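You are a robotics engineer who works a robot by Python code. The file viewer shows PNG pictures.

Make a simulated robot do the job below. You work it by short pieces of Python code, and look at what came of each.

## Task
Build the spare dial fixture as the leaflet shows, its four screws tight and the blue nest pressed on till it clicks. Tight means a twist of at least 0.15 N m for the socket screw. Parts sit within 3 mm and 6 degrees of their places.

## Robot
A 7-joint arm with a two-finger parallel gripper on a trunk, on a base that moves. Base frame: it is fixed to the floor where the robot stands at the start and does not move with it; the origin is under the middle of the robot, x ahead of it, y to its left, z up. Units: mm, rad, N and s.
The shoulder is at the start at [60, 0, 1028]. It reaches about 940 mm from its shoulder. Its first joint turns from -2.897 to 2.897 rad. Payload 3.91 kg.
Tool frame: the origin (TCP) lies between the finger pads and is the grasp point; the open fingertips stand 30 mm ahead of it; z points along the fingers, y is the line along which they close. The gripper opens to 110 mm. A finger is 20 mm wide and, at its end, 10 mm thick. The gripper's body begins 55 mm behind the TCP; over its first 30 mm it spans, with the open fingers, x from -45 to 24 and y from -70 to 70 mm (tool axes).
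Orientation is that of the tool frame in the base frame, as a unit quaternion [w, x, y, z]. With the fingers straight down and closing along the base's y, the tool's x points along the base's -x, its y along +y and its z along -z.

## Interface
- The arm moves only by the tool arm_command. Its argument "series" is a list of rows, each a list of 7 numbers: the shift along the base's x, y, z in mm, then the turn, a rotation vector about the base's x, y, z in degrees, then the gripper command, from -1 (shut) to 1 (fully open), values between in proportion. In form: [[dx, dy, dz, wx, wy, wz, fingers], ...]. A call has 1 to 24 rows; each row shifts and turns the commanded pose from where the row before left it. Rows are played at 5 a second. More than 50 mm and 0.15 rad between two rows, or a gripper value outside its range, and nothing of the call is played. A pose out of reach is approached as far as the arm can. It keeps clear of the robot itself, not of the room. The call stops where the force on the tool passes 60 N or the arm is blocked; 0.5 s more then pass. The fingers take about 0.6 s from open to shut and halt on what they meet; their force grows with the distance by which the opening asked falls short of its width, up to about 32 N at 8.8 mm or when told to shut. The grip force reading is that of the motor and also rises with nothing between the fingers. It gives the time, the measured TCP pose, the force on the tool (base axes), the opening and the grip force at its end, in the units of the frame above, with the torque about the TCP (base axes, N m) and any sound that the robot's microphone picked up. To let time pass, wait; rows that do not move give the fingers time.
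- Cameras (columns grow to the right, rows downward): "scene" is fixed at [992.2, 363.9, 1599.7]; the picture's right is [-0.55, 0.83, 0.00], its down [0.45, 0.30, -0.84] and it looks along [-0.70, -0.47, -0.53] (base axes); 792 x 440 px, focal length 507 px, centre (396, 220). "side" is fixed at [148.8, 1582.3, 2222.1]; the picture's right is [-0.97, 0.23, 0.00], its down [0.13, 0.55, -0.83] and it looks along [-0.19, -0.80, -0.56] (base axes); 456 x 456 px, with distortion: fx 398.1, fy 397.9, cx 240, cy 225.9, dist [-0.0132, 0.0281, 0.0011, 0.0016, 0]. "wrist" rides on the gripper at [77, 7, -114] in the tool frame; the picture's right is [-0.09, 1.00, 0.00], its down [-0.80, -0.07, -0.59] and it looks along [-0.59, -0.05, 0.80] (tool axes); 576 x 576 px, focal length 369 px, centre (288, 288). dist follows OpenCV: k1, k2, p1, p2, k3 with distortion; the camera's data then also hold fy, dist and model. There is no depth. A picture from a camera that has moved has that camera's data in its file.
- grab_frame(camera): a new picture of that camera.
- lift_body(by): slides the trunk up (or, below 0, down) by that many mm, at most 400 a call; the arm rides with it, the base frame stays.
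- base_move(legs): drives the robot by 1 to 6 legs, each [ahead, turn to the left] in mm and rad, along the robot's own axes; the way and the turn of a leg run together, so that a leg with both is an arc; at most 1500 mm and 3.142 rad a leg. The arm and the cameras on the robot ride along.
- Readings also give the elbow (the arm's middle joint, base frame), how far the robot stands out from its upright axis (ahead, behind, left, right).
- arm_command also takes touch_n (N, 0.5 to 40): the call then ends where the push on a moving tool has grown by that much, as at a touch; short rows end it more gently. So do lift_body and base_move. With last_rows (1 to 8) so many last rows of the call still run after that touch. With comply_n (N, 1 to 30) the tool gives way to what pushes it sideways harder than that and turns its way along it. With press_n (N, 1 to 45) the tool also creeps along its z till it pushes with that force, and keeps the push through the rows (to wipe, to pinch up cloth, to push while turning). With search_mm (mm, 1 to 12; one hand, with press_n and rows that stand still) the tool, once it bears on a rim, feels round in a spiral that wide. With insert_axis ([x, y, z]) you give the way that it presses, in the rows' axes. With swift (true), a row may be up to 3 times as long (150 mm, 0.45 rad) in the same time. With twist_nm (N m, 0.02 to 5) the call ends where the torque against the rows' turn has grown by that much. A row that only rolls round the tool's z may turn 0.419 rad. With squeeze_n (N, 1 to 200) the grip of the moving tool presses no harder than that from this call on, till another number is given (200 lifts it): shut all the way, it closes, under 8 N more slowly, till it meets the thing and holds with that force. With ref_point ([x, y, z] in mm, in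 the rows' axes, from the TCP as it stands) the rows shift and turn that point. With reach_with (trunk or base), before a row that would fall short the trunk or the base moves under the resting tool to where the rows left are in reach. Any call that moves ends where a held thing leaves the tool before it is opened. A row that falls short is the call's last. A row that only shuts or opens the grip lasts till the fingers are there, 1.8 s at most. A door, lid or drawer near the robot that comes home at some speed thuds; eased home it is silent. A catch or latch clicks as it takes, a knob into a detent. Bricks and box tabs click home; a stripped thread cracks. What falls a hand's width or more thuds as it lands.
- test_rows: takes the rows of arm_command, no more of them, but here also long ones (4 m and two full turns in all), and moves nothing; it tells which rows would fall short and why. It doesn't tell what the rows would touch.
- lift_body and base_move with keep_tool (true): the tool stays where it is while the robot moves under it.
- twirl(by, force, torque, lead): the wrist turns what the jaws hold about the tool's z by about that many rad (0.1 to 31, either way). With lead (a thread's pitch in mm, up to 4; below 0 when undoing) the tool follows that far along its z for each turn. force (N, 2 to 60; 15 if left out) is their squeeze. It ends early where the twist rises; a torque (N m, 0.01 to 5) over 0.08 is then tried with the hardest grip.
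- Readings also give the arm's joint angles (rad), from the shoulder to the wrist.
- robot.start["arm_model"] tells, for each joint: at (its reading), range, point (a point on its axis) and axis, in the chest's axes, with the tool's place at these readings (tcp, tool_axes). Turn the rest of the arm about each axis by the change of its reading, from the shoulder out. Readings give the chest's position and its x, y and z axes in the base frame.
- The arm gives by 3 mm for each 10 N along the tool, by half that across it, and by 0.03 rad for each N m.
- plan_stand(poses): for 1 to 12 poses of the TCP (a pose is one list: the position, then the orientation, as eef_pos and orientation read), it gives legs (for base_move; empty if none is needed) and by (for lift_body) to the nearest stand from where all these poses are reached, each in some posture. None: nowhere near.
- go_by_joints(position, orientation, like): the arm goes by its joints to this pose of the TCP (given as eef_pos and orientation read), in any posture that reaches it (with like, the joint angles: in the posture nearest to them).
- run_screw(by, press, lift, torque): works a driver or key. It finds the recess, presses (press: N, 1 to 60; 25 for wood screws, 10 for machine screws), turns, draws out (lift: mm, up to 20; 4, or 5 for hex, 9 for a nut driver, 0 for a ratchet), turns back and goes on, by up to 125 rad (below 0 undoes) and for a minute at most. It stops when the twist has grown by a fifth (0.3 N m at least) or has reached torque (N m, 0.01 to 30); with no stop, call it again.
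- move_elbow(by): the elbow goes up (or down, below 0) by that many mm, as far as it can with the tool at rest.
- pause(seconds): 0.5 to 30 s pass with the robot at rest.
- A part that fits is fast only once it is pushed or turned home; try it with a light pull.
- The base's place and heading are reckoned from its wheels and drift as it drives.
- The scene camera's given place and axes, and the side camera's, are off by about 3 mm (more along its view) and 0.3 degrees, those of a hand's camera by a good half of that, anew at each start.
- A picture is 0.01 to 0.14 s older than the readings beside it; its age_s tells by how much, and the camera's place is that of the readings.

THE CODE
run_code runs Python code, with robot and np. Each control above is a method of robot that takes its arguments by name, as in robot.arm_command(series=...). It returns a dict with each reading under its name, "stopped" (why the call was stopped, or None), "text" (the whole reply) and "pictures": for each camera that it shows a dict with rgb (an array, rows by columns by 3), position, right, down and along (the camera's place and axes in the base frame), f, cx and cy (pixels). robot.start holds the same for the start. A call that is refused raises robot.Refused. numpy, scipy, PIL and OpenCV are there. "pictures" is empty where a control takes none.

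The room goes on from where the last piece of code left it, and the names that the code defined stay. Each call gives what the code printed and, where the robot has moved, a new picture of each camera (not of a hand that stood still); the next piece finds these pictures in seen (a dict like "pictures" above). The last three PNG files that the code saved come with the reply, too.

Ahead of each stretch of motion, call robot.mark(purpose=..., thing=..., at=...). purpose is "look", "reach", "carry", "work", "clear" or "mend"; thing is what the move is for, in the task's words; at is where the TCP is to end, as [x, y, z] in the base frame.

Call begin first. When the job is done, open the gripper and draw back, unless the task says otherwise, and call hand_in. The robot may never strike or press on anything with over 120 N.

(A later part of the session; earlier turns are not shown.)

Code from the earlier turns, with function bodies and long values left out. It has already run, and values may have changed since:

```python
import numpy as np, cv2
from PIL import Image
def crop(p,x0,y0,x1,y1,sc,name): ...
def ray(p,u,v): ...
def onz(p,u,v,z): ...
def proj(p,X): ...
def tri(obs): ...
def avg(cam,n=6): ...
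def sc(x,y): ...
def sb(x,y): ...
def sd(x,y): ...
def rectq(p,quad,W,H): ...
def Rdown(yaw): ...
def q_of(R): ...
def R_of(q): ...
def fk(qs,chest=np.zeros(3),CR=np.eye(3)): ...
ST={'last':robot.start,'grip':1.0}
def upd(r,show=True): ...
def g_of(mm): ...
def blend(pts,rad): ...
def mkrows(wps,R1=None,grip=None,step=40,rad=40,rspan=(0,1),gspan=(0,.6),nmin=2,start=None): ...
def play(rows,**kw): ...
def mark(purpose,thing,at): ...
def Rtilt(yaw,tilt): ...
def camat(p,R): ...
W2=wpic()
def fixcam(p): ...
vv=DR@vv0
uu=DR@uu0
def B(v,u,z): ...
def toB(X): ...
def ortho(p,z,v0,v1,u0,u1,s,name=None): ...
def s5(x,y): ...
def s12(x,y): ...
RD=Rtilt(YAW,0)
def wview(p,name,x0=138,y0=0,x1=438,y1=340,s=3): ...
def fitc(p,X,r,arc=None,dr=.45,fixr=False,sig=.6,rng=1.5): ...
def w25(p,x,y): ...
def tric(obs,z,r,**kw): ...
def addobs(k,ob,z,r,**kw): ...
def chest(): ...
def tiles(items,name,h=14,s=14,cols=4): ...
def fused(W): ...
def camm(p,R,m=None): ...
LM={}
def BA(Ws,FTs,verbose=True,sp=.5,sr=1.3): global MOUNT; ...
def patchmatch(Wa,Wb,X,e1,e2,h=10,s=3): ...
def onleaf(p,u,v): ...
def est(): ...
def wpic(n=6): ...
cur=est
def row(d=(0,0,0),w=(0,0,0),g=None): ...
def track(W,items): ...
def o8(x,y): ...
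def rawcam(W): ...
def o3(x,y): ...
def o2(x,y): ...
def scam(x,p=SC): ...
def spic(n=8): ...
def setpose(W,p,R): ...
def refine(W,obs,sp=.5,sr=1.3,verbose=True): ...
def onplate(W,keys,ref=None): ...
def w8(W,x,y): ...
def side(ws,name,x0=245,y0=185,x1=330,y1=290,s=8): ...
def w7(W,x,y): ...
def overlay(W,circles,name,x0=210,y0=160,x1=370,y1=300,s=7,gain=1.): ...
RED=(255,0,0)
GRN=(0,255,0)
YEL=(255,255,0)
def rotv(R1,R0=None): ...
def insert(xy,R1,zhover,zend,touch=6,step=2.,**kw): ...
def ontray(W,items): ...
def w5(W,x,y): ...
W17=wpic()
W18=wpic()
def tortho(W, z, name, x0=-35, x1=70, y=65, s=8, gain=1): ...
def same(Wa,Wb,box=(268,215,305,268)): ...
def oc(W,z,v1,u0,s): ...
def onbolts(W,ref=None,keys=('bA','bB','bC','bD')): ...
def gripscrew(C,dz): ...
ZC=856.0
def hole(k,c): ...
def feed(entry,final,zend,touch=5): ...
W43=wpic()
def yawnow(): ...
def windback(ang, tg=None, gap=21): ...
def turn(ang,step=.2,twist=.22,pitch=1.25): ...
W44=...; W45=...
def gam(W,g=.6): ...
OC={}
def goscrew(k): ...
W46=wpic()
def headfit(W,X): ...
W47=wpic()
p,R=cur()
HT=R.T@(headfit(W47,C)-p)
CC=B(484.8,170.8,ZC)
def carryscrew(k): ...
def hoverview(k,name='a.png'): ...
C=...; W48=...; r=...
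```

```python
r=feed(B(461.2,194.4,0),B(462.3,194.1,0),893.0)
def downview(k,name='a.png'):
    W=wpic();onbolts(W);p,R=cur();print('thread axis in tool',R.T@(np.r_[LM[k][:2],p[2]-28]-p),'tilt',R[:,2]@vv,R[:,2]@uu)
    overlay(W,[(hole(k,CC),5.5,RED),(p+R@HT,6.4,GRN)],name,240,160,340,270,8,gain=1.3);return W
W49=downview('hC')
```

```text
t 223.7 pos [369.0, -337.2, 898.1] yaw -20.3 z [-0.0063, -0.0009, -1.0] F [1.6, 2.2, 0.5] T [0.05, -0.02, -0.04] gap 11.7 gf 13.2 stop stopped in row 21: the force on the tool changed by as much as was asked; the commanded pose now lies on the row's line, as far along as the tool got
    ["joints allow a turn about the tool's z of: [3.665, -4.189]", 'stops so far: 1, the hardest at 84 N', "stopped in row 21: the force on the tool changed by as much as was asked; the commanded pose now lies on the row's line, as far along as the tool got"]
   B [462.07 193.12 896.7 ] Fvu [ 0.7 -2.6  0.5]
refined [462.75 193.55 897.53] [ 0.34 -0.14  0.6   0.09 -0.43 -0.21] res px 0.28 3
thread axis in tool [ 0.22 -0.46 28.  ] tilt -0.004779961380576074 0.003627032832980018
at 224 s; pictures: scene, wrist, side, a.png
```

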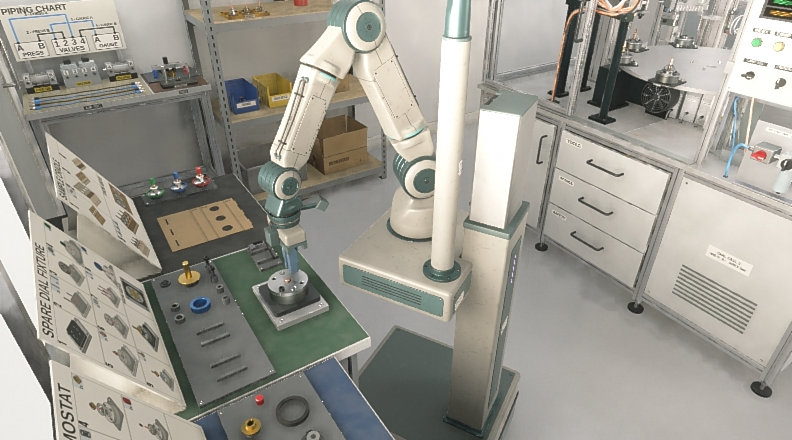

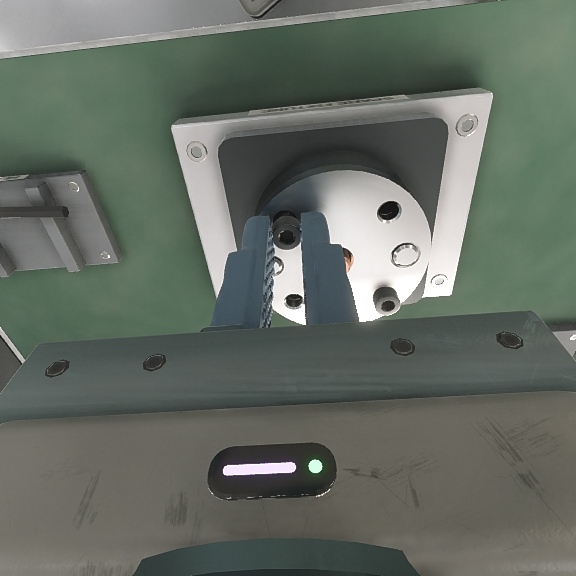

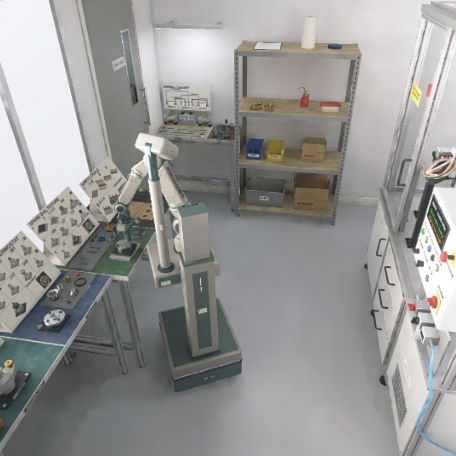

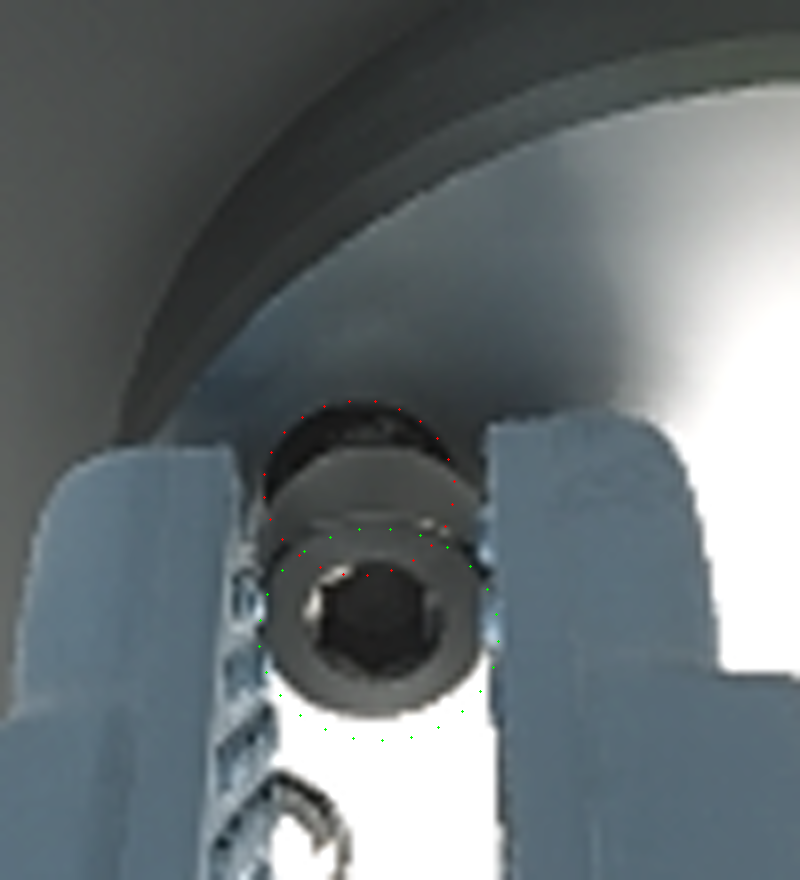

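```python
def rundown(k,by=31,name='a.png',**kw):
    mark('work','socket screw',np.r_[LM[k][:2],890])
    r=upd(robot.twirl(by=by,**{**dict(force=30,torque=.08,lead=1.25),**kw}));ST['grip']=g_of(r['finger_gap'])
    W=wpic();print(toB(cur()[0]),r['joint angles']);onbolts(W)
    H=np.r_[LM[k][:2],863.6];overlay(gam(W,.7),[(H,6.4,GRN),(H-[0,0,7.6],6.5,RED)],name,245,195,330,275,10)
    print('socket at',toB(headfit(W,H)));return W
W50=rundown('hC')
```

```text
t 289.2 pos [366.9, -337.7, 889.9] yaw -77.8 z [-0.0113, -0.0012, -0.9999] F [-0.1, -0.3, 0.0] T [-0.02, 0.0, 0.02] gap 19.7 gf 0.2 stop the twist at the wrist rose to the torque asked for
    ['mean force: [-0.01, -0.22, 0.13]', 'stops so far: 1, the hardest at 84 N', 'fingers rolled: 30.229', 'strokes: 12', 'stopped: the twist at the wrist rose to the torque asked for']
[461.79 192.97 889.04] [-1.018, 0.307, 0.059, 2.316, -0.045, 0.529, 1.051]
refined [462.04 192.73 889.2 ] [ 0.32  0.14  0.16  0.14 -0.26 -0.03] res px 0.07 1
socket at [462.09 193.88 863.6 ]
at 289 s; pictures: scene, wrist, side, a.png
```

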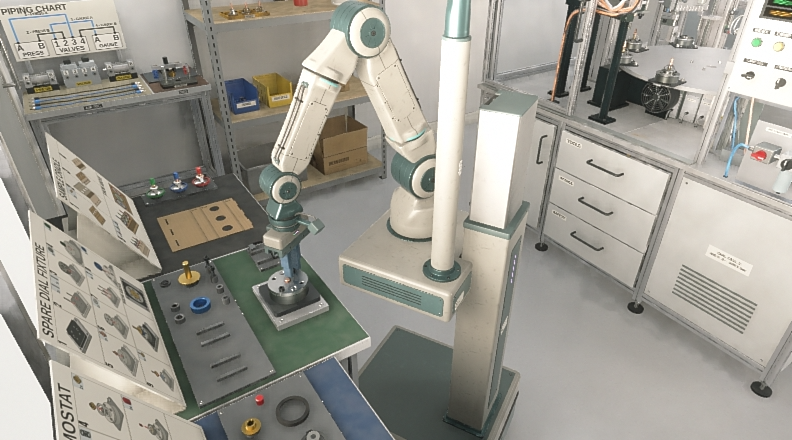

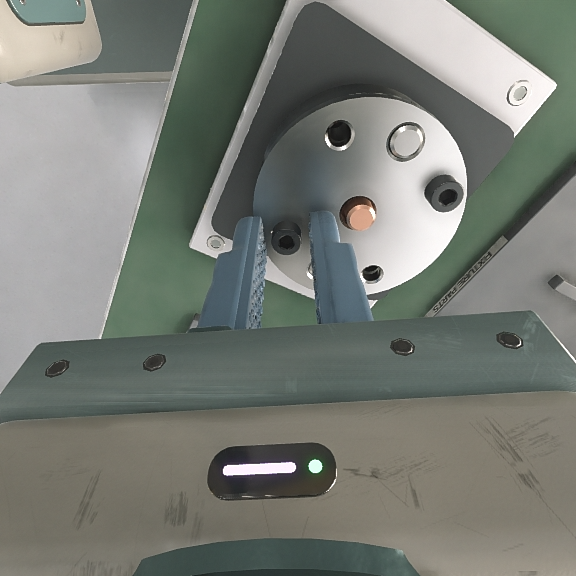

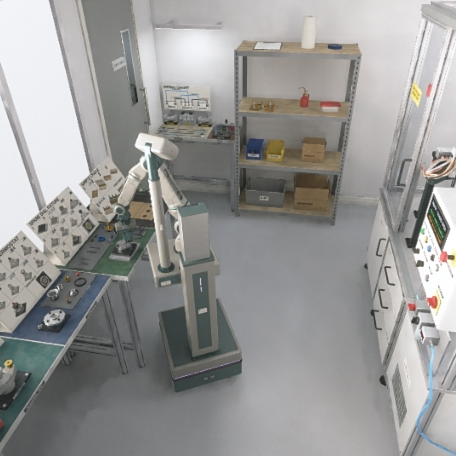

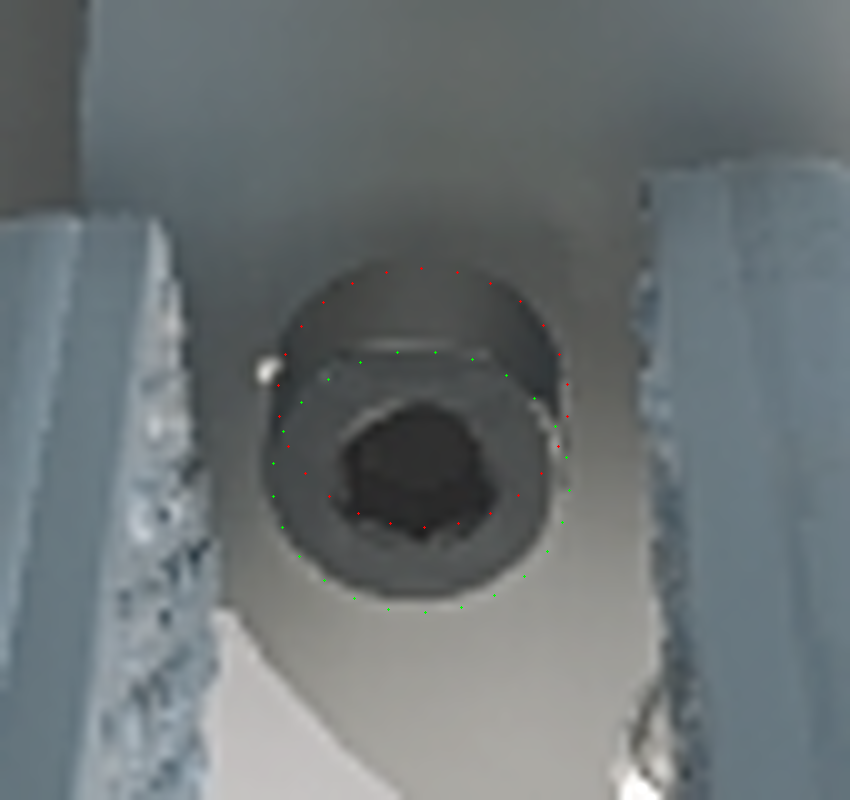

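```python
r=goscrew('s3')
W51=wpic();print(toB(cur()[0]))
C=headfit(W51,LM['s3']);print(toB(C))
overlay(W51,[(C,6.4,RED),(C,3.5,RED),(LM['s4'],6.4,GRN),(np.r_[C[:2],821],7.8,YEL)],'b.png',170,160,370,280,5,gain=1.5)
if np.linalg.norm(C-LM['s3'])<1.2 and not r['stopped']:
    r=gripscrew(C,25.9)
    W52=wpic();p,R=cur();HT=R.T@(headfit(W52,C)-p);print('in tool',R.T@(C-p),HT)
    if 11<r['finger_gap']<13.5 and not r['stopped']:
        r=carryscrew('hB');W53,C=hoverview('hB')
```

```text
t 291.8 pos [462.9, -514.7, 891.5] yaw -19.9 z [0.0016, -0.0023, -1.0] F [-0.6, 0.4, -1.4] T [0.02, -0.02, -0.01] gap 26.5 gf 0.1 stop None
    ["joints allow a turn about the tool's z of: [4.014, -3.491]", 'stops so far: 1, the hardest at 84 N']
[612.92 326.75 890.55]
[613.91 326.27 851.4 ]
t 294.4 pos [465.8, -515.1, 876.4] yaw -20.1 z [-0.0063, -0.0009, -1.0] F [-0.6, -0.2, 0.3] T [0.02, 0.0, -0.01] gap 11.8 gf 12.8 stop None
    ['mean force: [-0.02, -0.16, 0.0]', "joints allow a turn about the tool's z of: [4.014, -3.491]", 'stops so far: 1, the hardest at 84 N']
in tool [ 0.46  0.04 25.12] [ 0.26  0.2  25.12]
t 297.6 pos [411.4, -356.1, 936.0] yaw -20.3 z [0.003, 0.0056, -1.0] F [0.3, 0.7, -0.3] T [-0.02, -0.02, 0.03] gap 11.8 gf 12.7 stop None
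    ["joints allow a turn about the tool's z of: [3.665, -4.014]", 'stops so far: 1, the hardest at 84 N']
[508.53 195.28 935.9 ]
refined [508.45 194.93 936.07] [ 0.05  0.35  0.17  0.11 -0.01  0.68] res px 0.23 2
cover [484.58 170.62 856.  ]
hole in tool [ 0.19  0.2  80.07] [508.44 194.27 856.  ] tilt 0.0022363226320354784 -0.0057885848939431255
at 298 s; pictures: scene, wrist, side, b.png, a.png
```

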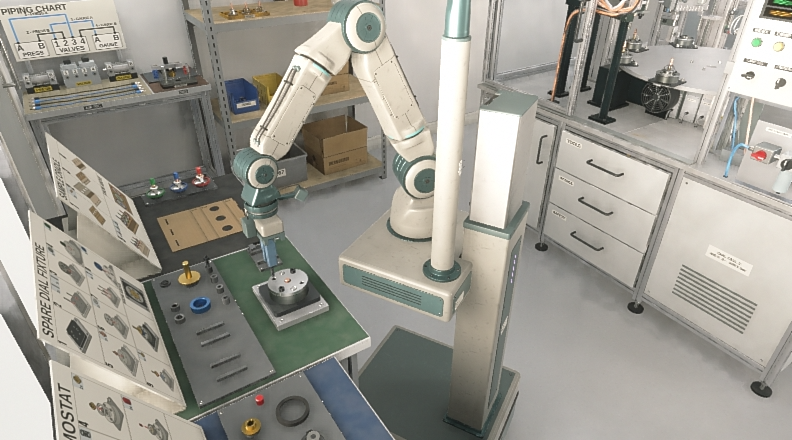

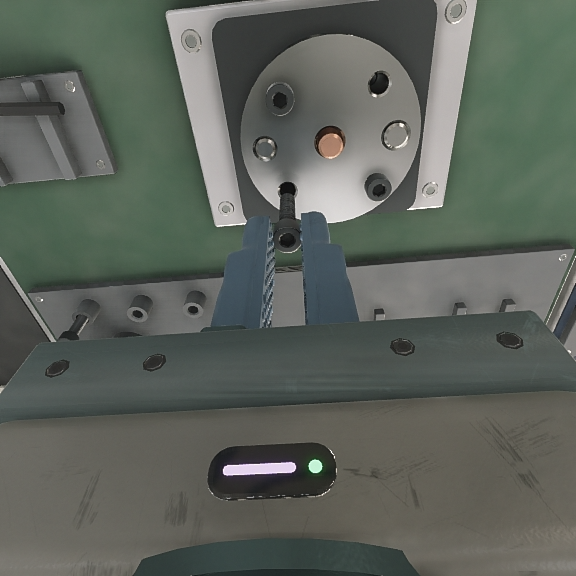

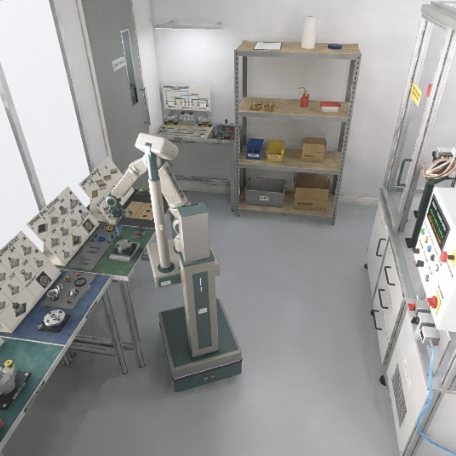

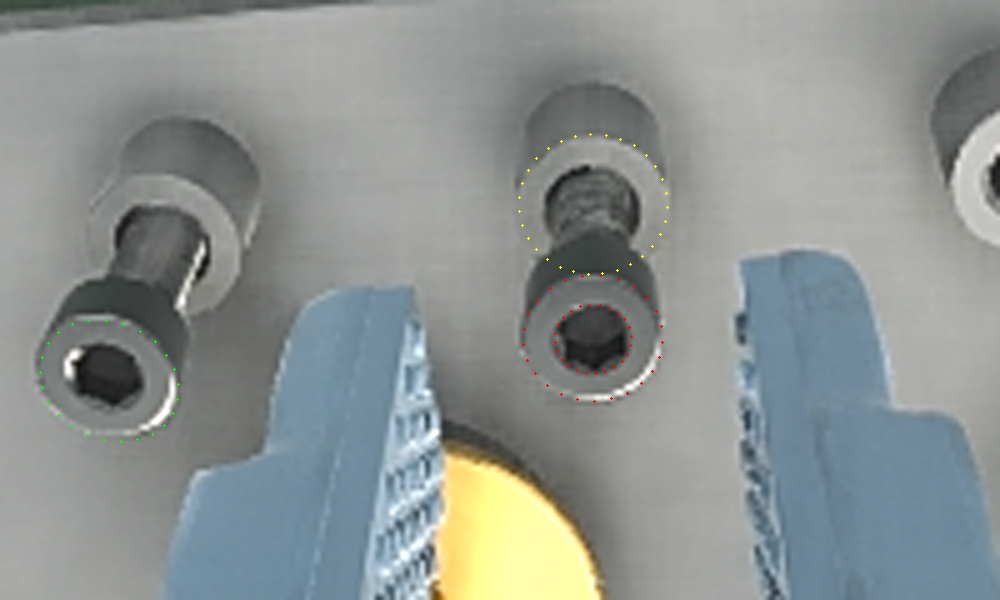

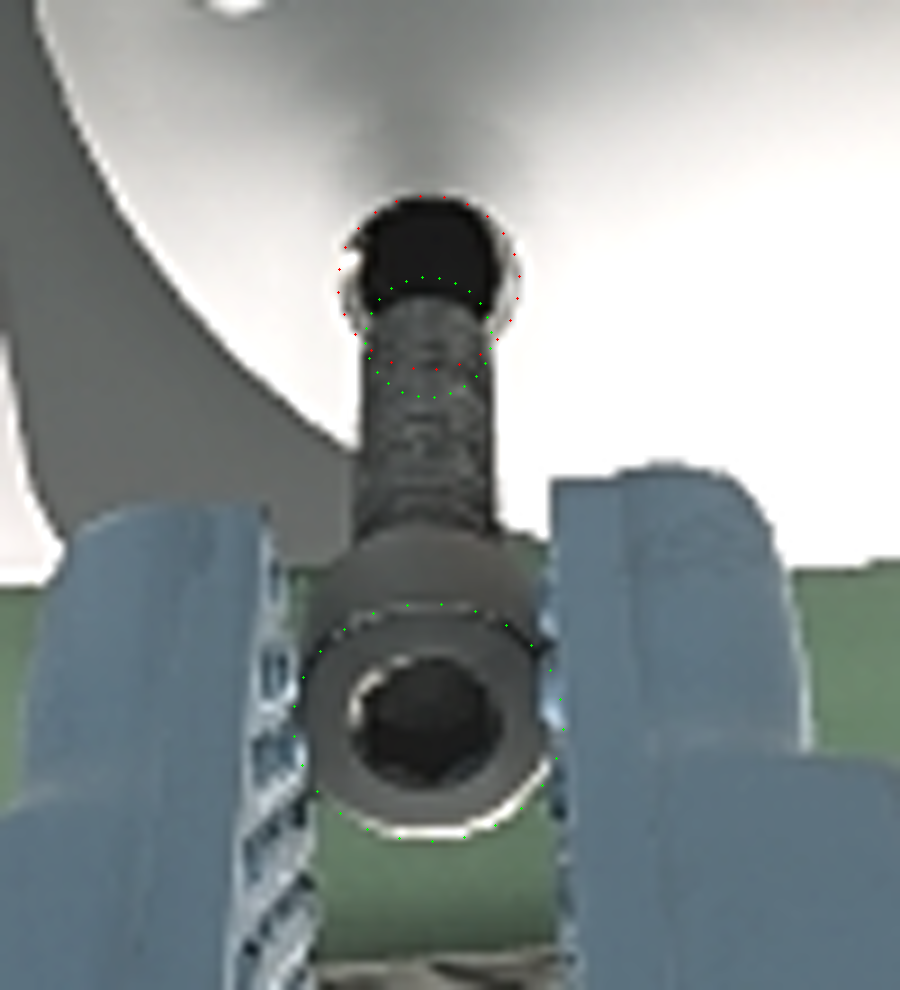

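```python
r=feed(B(508.4,194.2,0),B(509.5,193.7,0),892.6)
W54=downview('hB','b.png')
ht=cur()[0][2]-HT[2];print('head top',ht)
if 870.3<ht<872.6: W55=rundown('hB')
```

```text
t 302.1 pos [411.7, -355.0, 897.9] yaw -20.4 z [-0.0043, -0.0013, -1.0] F [-0.4, -0.4, 0.4] T [0.03, 0.04, -0.05] gap 10.9 gf 13.4 stop stopped in row 20: the force on the tool changed by as much as was asked; the commanded pose now lies on the row's line, as far along as the tool got
    ["joints allow a turn about the tool's z of: [3.84, -4.014]", 'stops so far: 1, the hardest at 84 N', "stopped in row 20: the force on the tool changed by as much as was asked; the commanded pose now lies on the row's line, as far along as the tool got"]
   B [508.87 193.65 897.32] Fvu [-0.2  0.5  0.4]
refined [509.17 193.33 898.12] [ 0.25  0.37  0.34  0.23 -0.17  0.38] res px 0.16 3
thread axis in tool [-0.72 -0.47 28.  ] tilt -0.004029684449636002 0.0025732274587640003
head top 873.0046569048558
at 302 s; pictures: scene, wrist, side, b.png
```

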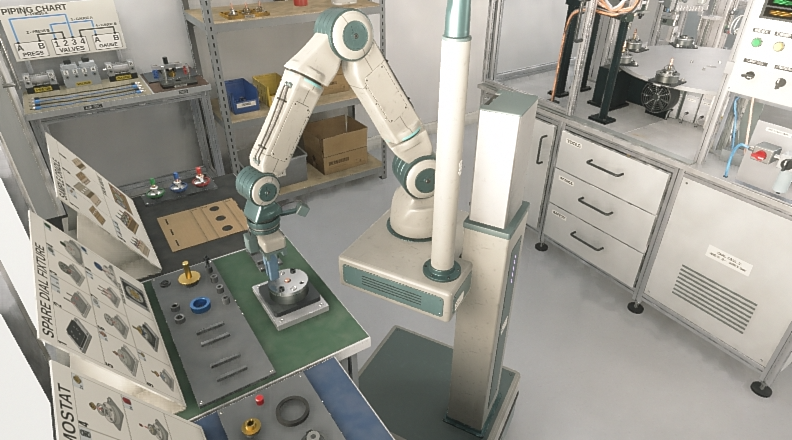

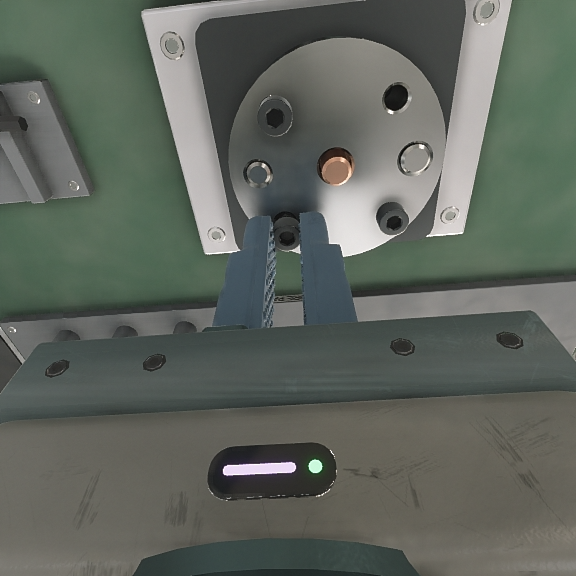

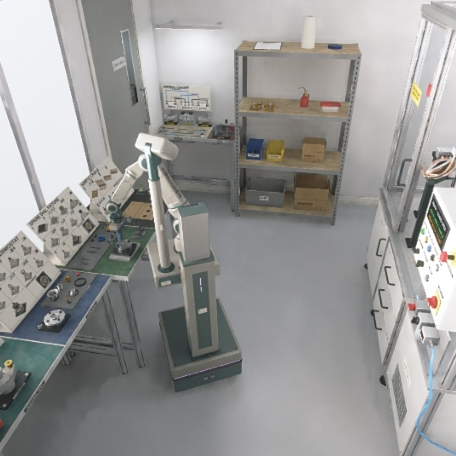

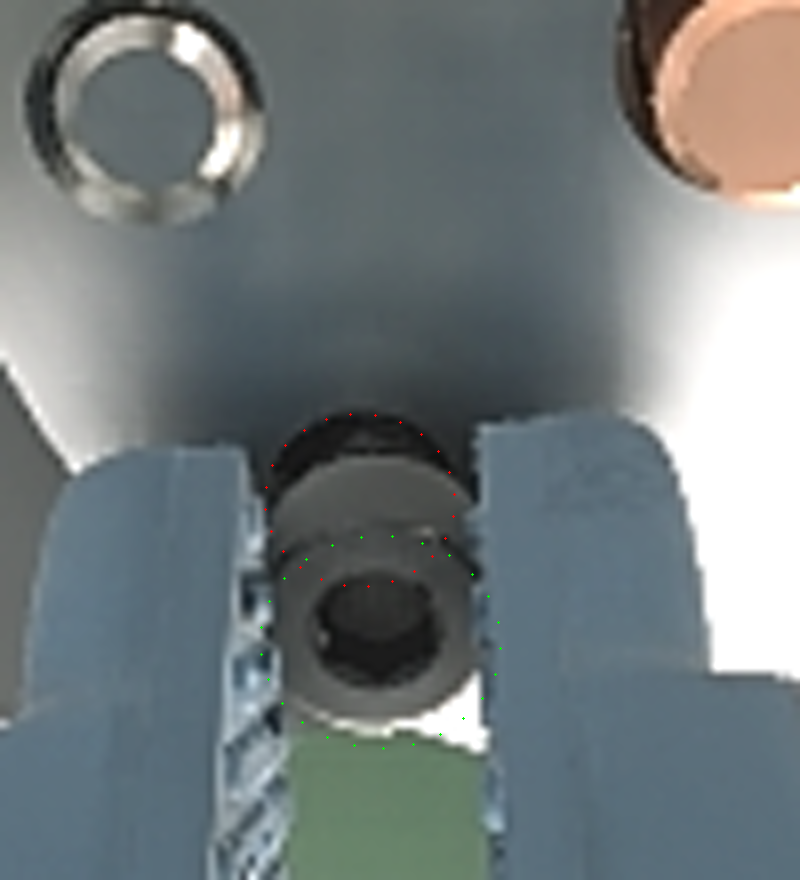

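```python
W55=rundown('hB')
```

```text
t 367.5 pos [412.4, -354.1, 892.1] yaw -75.6 z [0.0, 0.0, -1.0] F [-0.7, 0.8, 0.1] T [0.01, 0.0, 0.02] gap 18.6 gf 0.0 stop the twist at the wrist rose to the torque asked for
    ['mean force: [-0.49, 0.12, 0.25]', 'stops so far: 1, the hardest at 84 N', 'fingers rolled: 30.229', 'strokes: 12', 'stopped: the twist at the wrist rose to the torque asked for']
[509.07 193.45 892.1 ] [-1.134, 0.382, -0.077, 2.171, 0.049, 0.59, 0.923]
refined [508.87 192.71 892.13] [ 0.07  0.76  0.03  0.34 -0.05  0.19] res px 0.1 1
socket at [508.95 193.48 863.6 ]
at 368 s; pictures: scene, wrist, side, a.png
```

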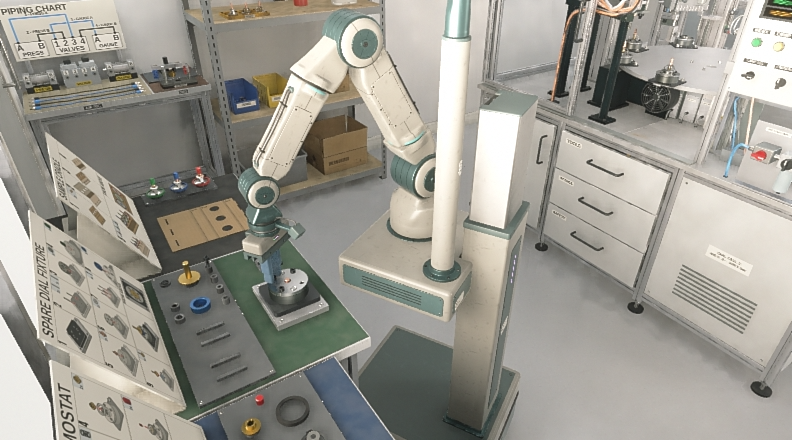

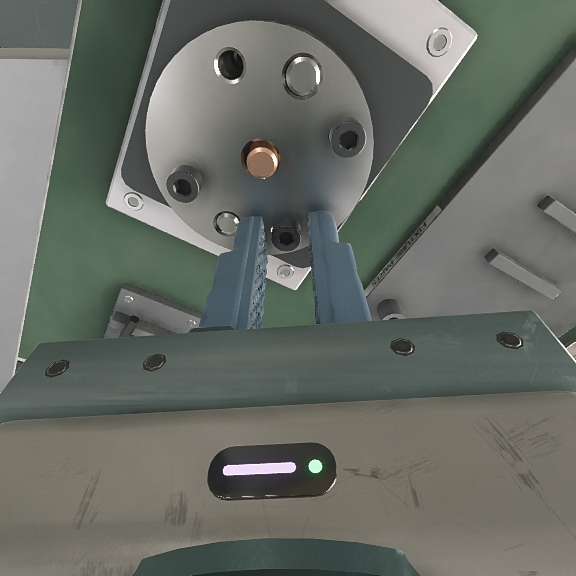

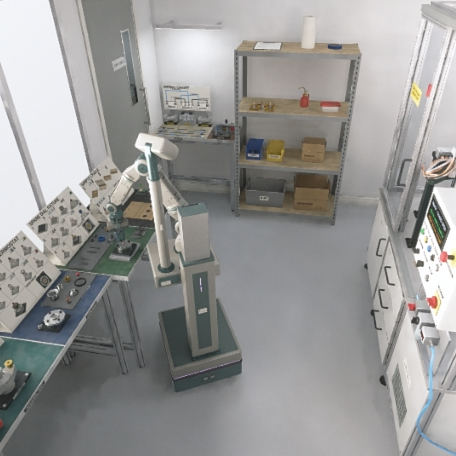

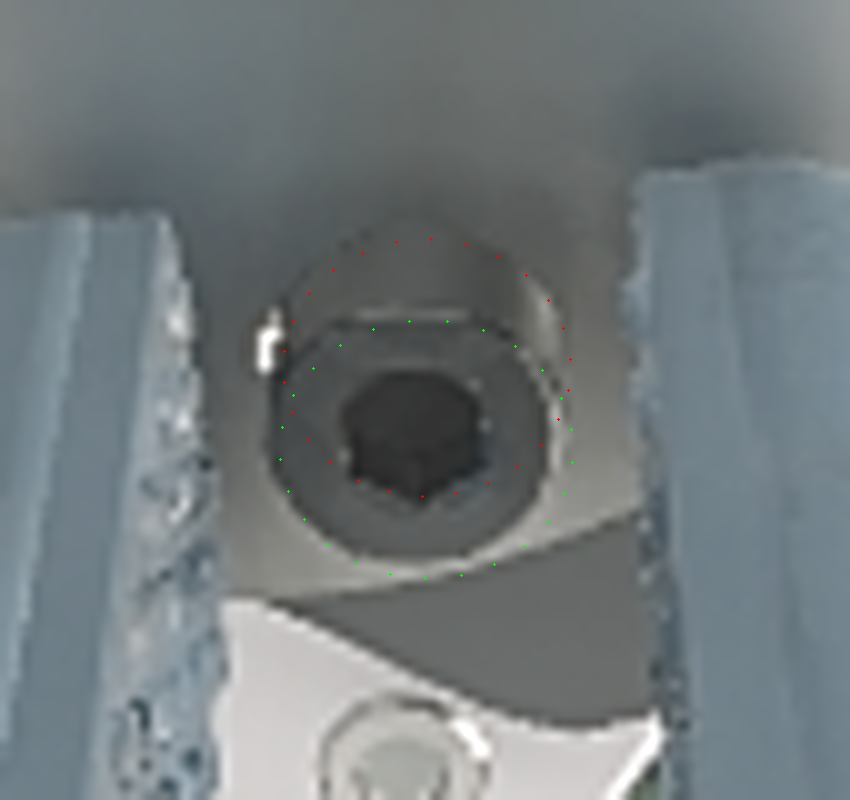

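```python
r=goscrew('s4')
W56=wpic();print(toB(cur()[0]))
C=headfit(W56,LM['s4']);print(toB(C))
overlay(W56,[(C,6.4,RED),(C,3.5,RED),(np.r_[C[:2],821],7.8,YEL)],'b.png',170,160,370,280,5,gain=1.5)
if np.linalg.norm(C-LM['s4'])<1.3 and not r['stopped']:
    r=gripscrew(C,24.8)
    W57=wpic();p,R=cur();HT=R.T@(headfit(W57,C)-p);print('in tool',R.T@(C-p),HT)
    if 11<r['finger_gap']<13.5 and not r['stopped']:
        r=carryscrew('hD');W58,C=hoverview('hD')
```

```text
t 370.2 pos [448.7, -559.1, 890.9] yaw -20.0 z [0.0013, -0.0043, -1.0] F [0.1, 0.0, 0.1] T [-0.03, -0.03, -0.01] gap 25.4 gf 0.0 stop None
    ["joints allow a turn about the tool's z of: [4.189, -3.491]", 'stops so far: 1, the hardest at 84 N']
[614.72 372.37 890.29]
[614.62 372.28 851.4 ]
t 372.9 pos [450.3, -558.1, 877.4] yaw -20.0 z [-0.0007, -0.0039, -1.0] F [0.0, 0.1, 0.4] T [0.02, -0.03, 0.0] gap 11.7 gf 13.6 stop None
    ['mean force: [-0.07, 0.11, 0.06]', "joints allow a turn about the tool's z of: [4.189, -3.491]", 'stops so far: 1, the hardest at 84 N']
in tool [ 0.22  0.29 25.43] [-0.09  0.09 25.43]
t 377.0 pos [382.6, -293.3, 934.0] yaw -20.1 z [0.0014, 0.0079, -1.0] F [-0.4, -0.5, 0.3] T [0.03, 0.03, 0.01] gap 11.7 gf 13.3 stop None
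    ["joints allow a turn about the tool's z of: [2.967, -4.189]", 'stops so far: 1, the hardest at 84 N']
[460.73 146.56 933.56]
refined [460.7  146.76 933.88] [-0.1  -0.17  0.32 -0.35  0.09  0.28] res px 0.16 4
cover [484.7  170.82 856.  ]
hole in tool [-0.23 -1.12 77.87] [460.83 147.16 856.  ] tilt -0.0012169031039237714 -0.009200600396720176
at 377 s; pictures: scene, wrist, side, b.png, a.png
```

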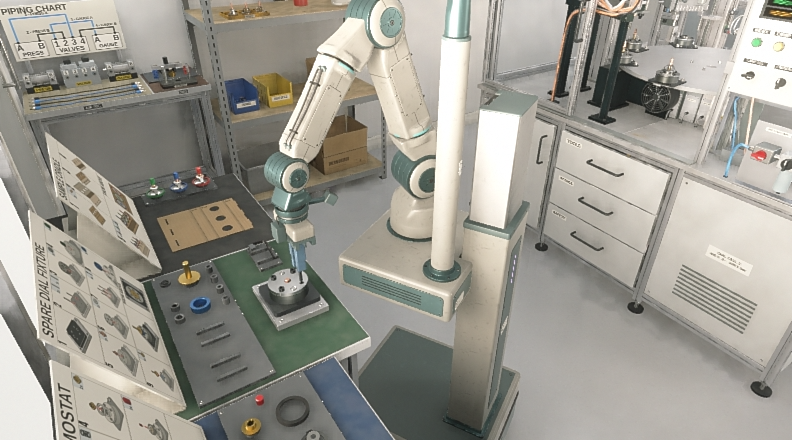

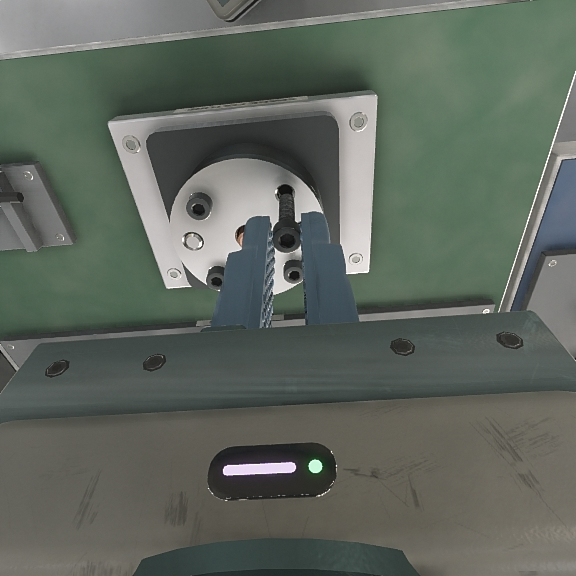

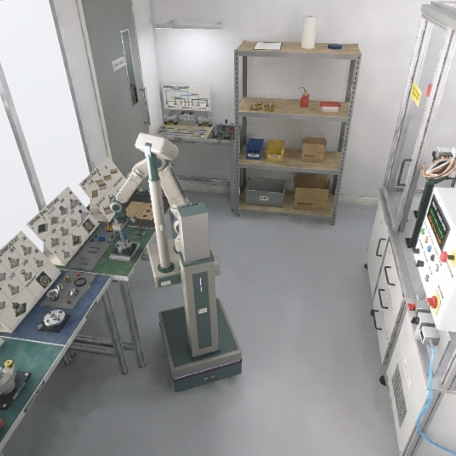

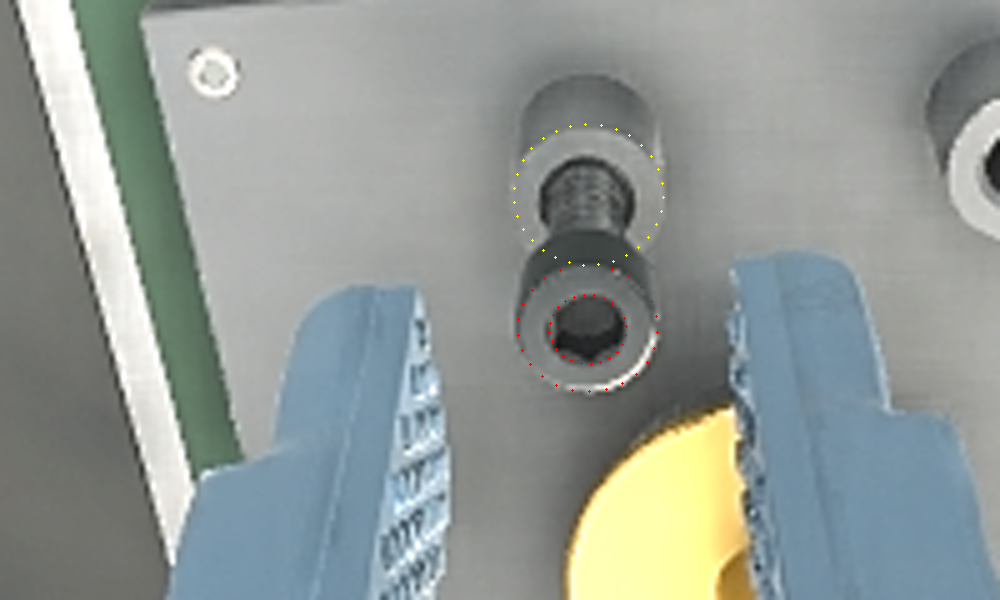

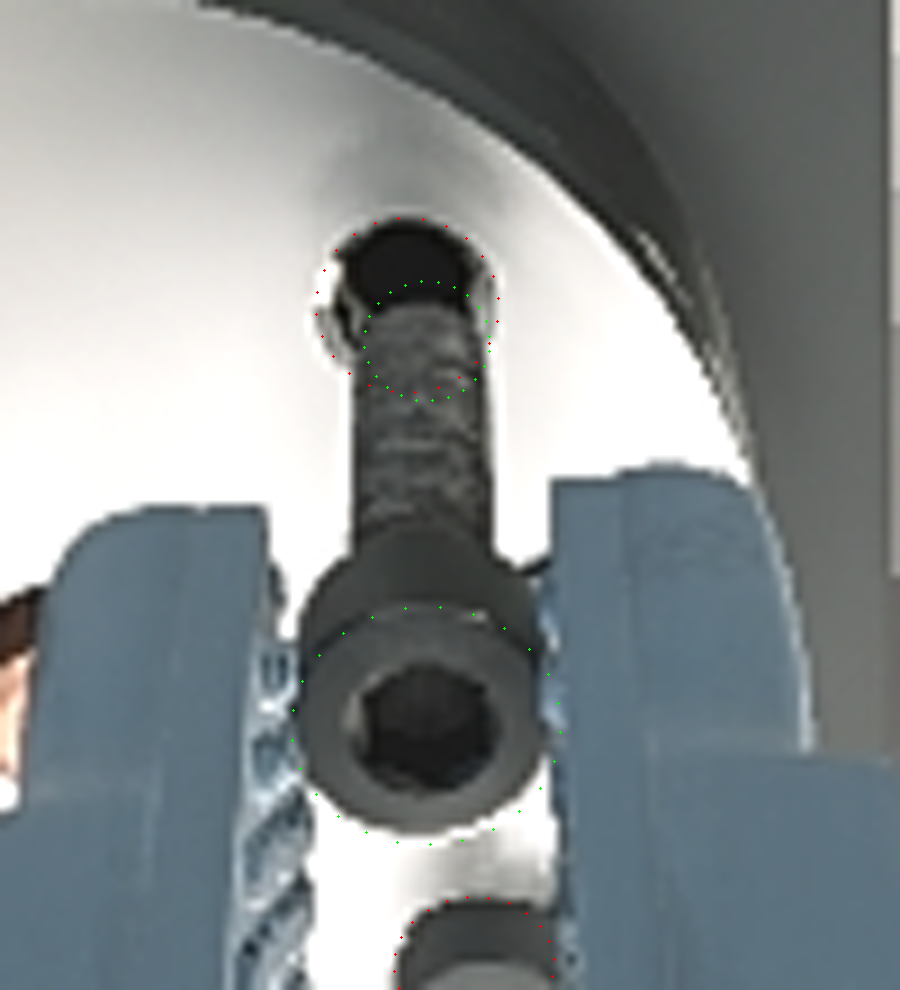

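```python
r=feed(B(460.7,146.9,0),B(461.8,146.3,0),893.0)
W59=downview('hD','b.png')
ht=cur()[0][2]-HT[2];print('head top',ht)
if 870.3<ht<873.3: W60=rundown('hD')
```

```text
t 382.0 pos [383.7, -294.2, 896.9] yaw -20.6 z [-0.0004, -0.002, -1.0] F [-0.1, -0.1, -0.3] T [0.01, 0.0, -0.01] gap 11.7 gf 12.9 stop stopped in row 22: the force on the tool changed by as much as was asked; the commanded pose now lies on the row's line, as far along as the tool got
    ["joints allow a turn about the tool's z of: [3.316, -4.189]", 'stops so far: 1, the hardest at 84 N', "stopped in row 22: the force on the tool changed by as much as was asked; the commanded pose now lies on the row's line, as far along as the tool got"]
   B [461.4  146.12 896.79] Fvu [-0.1  0.1 -0.3]
refined [461.51 146.2  897.55] [-0.19 -0.21  0.33 -0.48 -0.05  0.33] res px 0.2 3
thread axis in tool [-0.61 -0.11 28.  ] tilt -0.0002696755754537829 0.00284870899220437
head top 872.1277627826038
t 446.9 pos [382.0, -292.9, 892.1] yaw -76.2 z [0.0017, -0.014, -0.9999] F [0.1, 0.5, 0.2] T [-0.03, 0.01, -0.07] gap 18.7 gf 0.1 stop the twist at the wrist rose to the torque asked for
    ['mean force: [-0.28, 0.2, 0.55]', 'stops so far: 1, the hardest at 84 N', 'fingers rolled: 30.247', 'strokes: 12', 'stopped: the twist at the wrist rose to the torque asked for']
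[461.39 146.07 891.79] [-1.072, 0.304, 0.15, 2.313, -0.112, 0.527, 1.222]
refined [461.7  145.85 892.05] [ 0.37  0.1   0.26  0.07 -0.35 -0.09] res px 0.13 2
socket at [461.75 146.51 863.6 ]
at 447 s; pictures: scene, wrist, side, b.png, a.png
```

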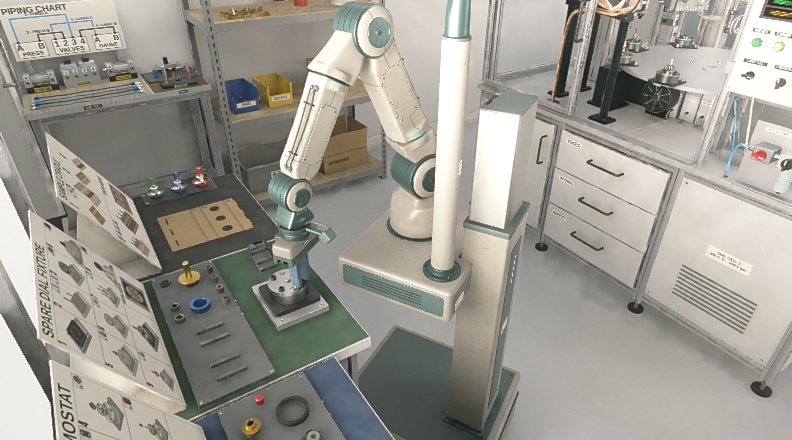

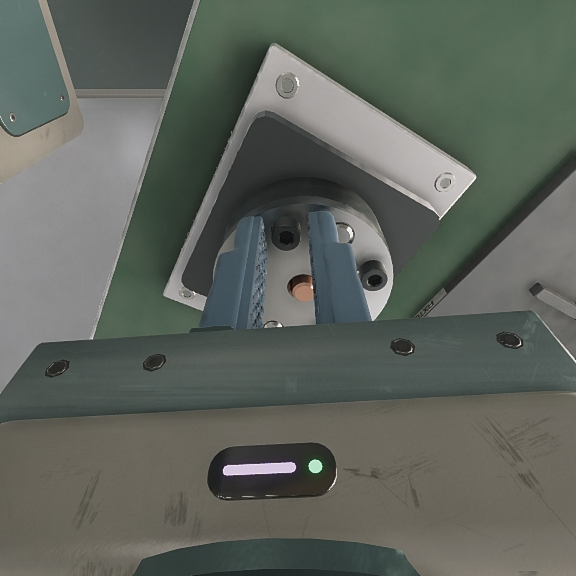

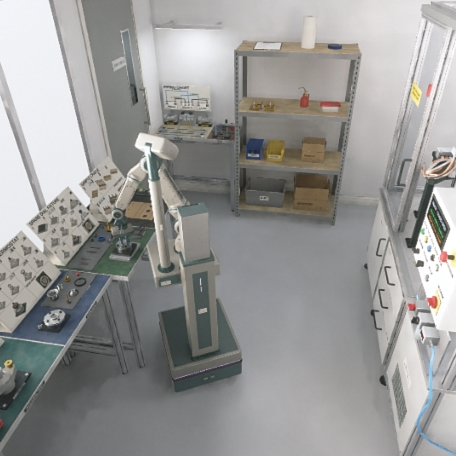

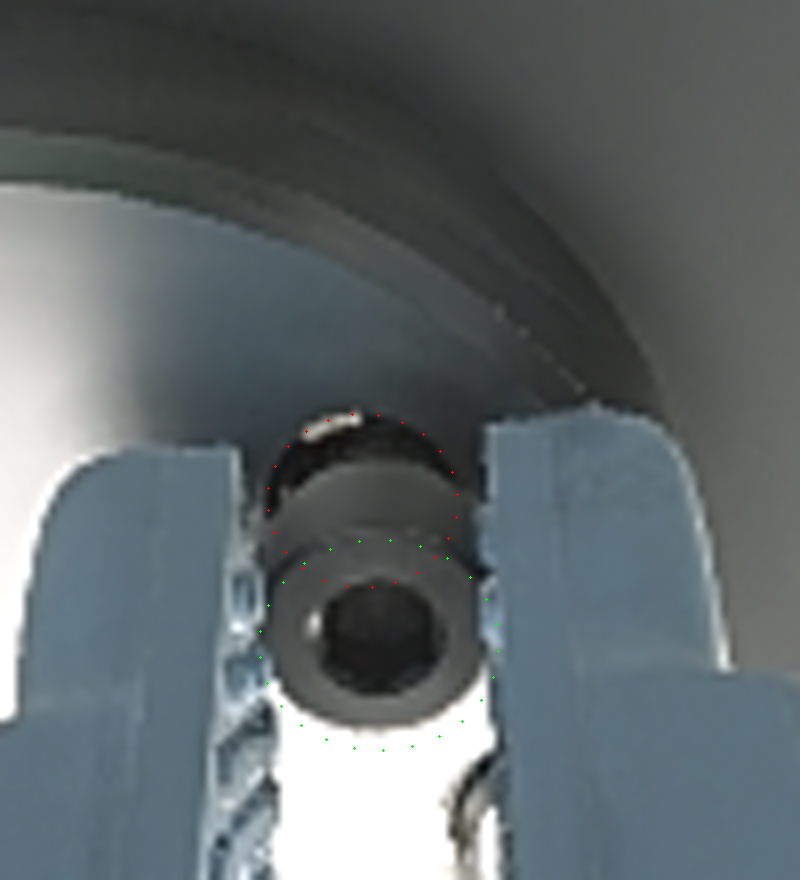

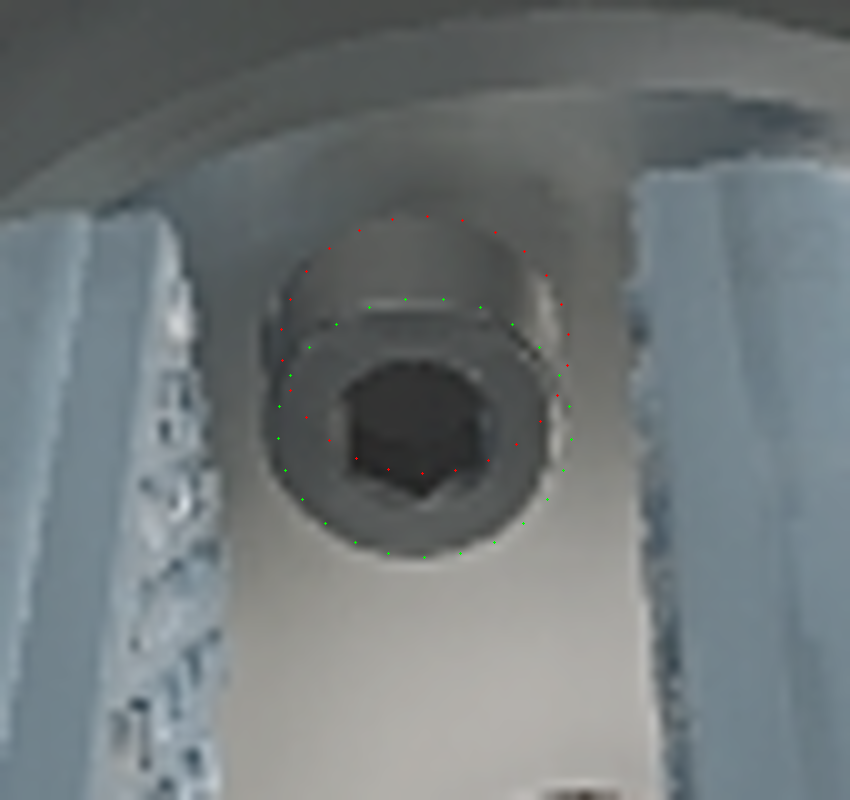

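```python
ends=[(W17,399/9-.5,150+279/9-.5),(W18,(669-504)/9-.5,150+419/9-.5)]
KE,e=tri(ends);print(toB(KE),e)
ims=[ortho(gam(W,.7),818,435,510,285,420,6) for W in(W2,W48,W49,W53)]
Image.fromarray(np.vstack([np.hstack(ims[:2]),np.hstack(ims[2:])])).save('a.png')
SOCK={k:np.r_[LM[k][:2],863.6]-.35*vv-.1*uu for k in('hA','hB','hC','hD')}
def sockview(W,k,s=24,g=.55):
    c=toB(SOCK[k]);im=ortho(gam(W,g),c[2],c[0]-7.5,c[0]+7.5,c[1]-7.5,c[1]+7.5,s)[:15*s,:15*s];return im
Image.fromarray(np.vstack([np.hstack([sockview(W,k) for W,k in r_]) for r_ in([(W55,'hA'),(W55,'hB'),(W54,'hC'),(W60,'hD')],[(W54,'hA'),(W59,'hB'),(W55,'hC'),(W59,'hC')])])).save('b.png')
```

```text
[463.54 323.07 813.73] [0.13, 0.13]
at 447 s; pictures: a.png, b.png
```

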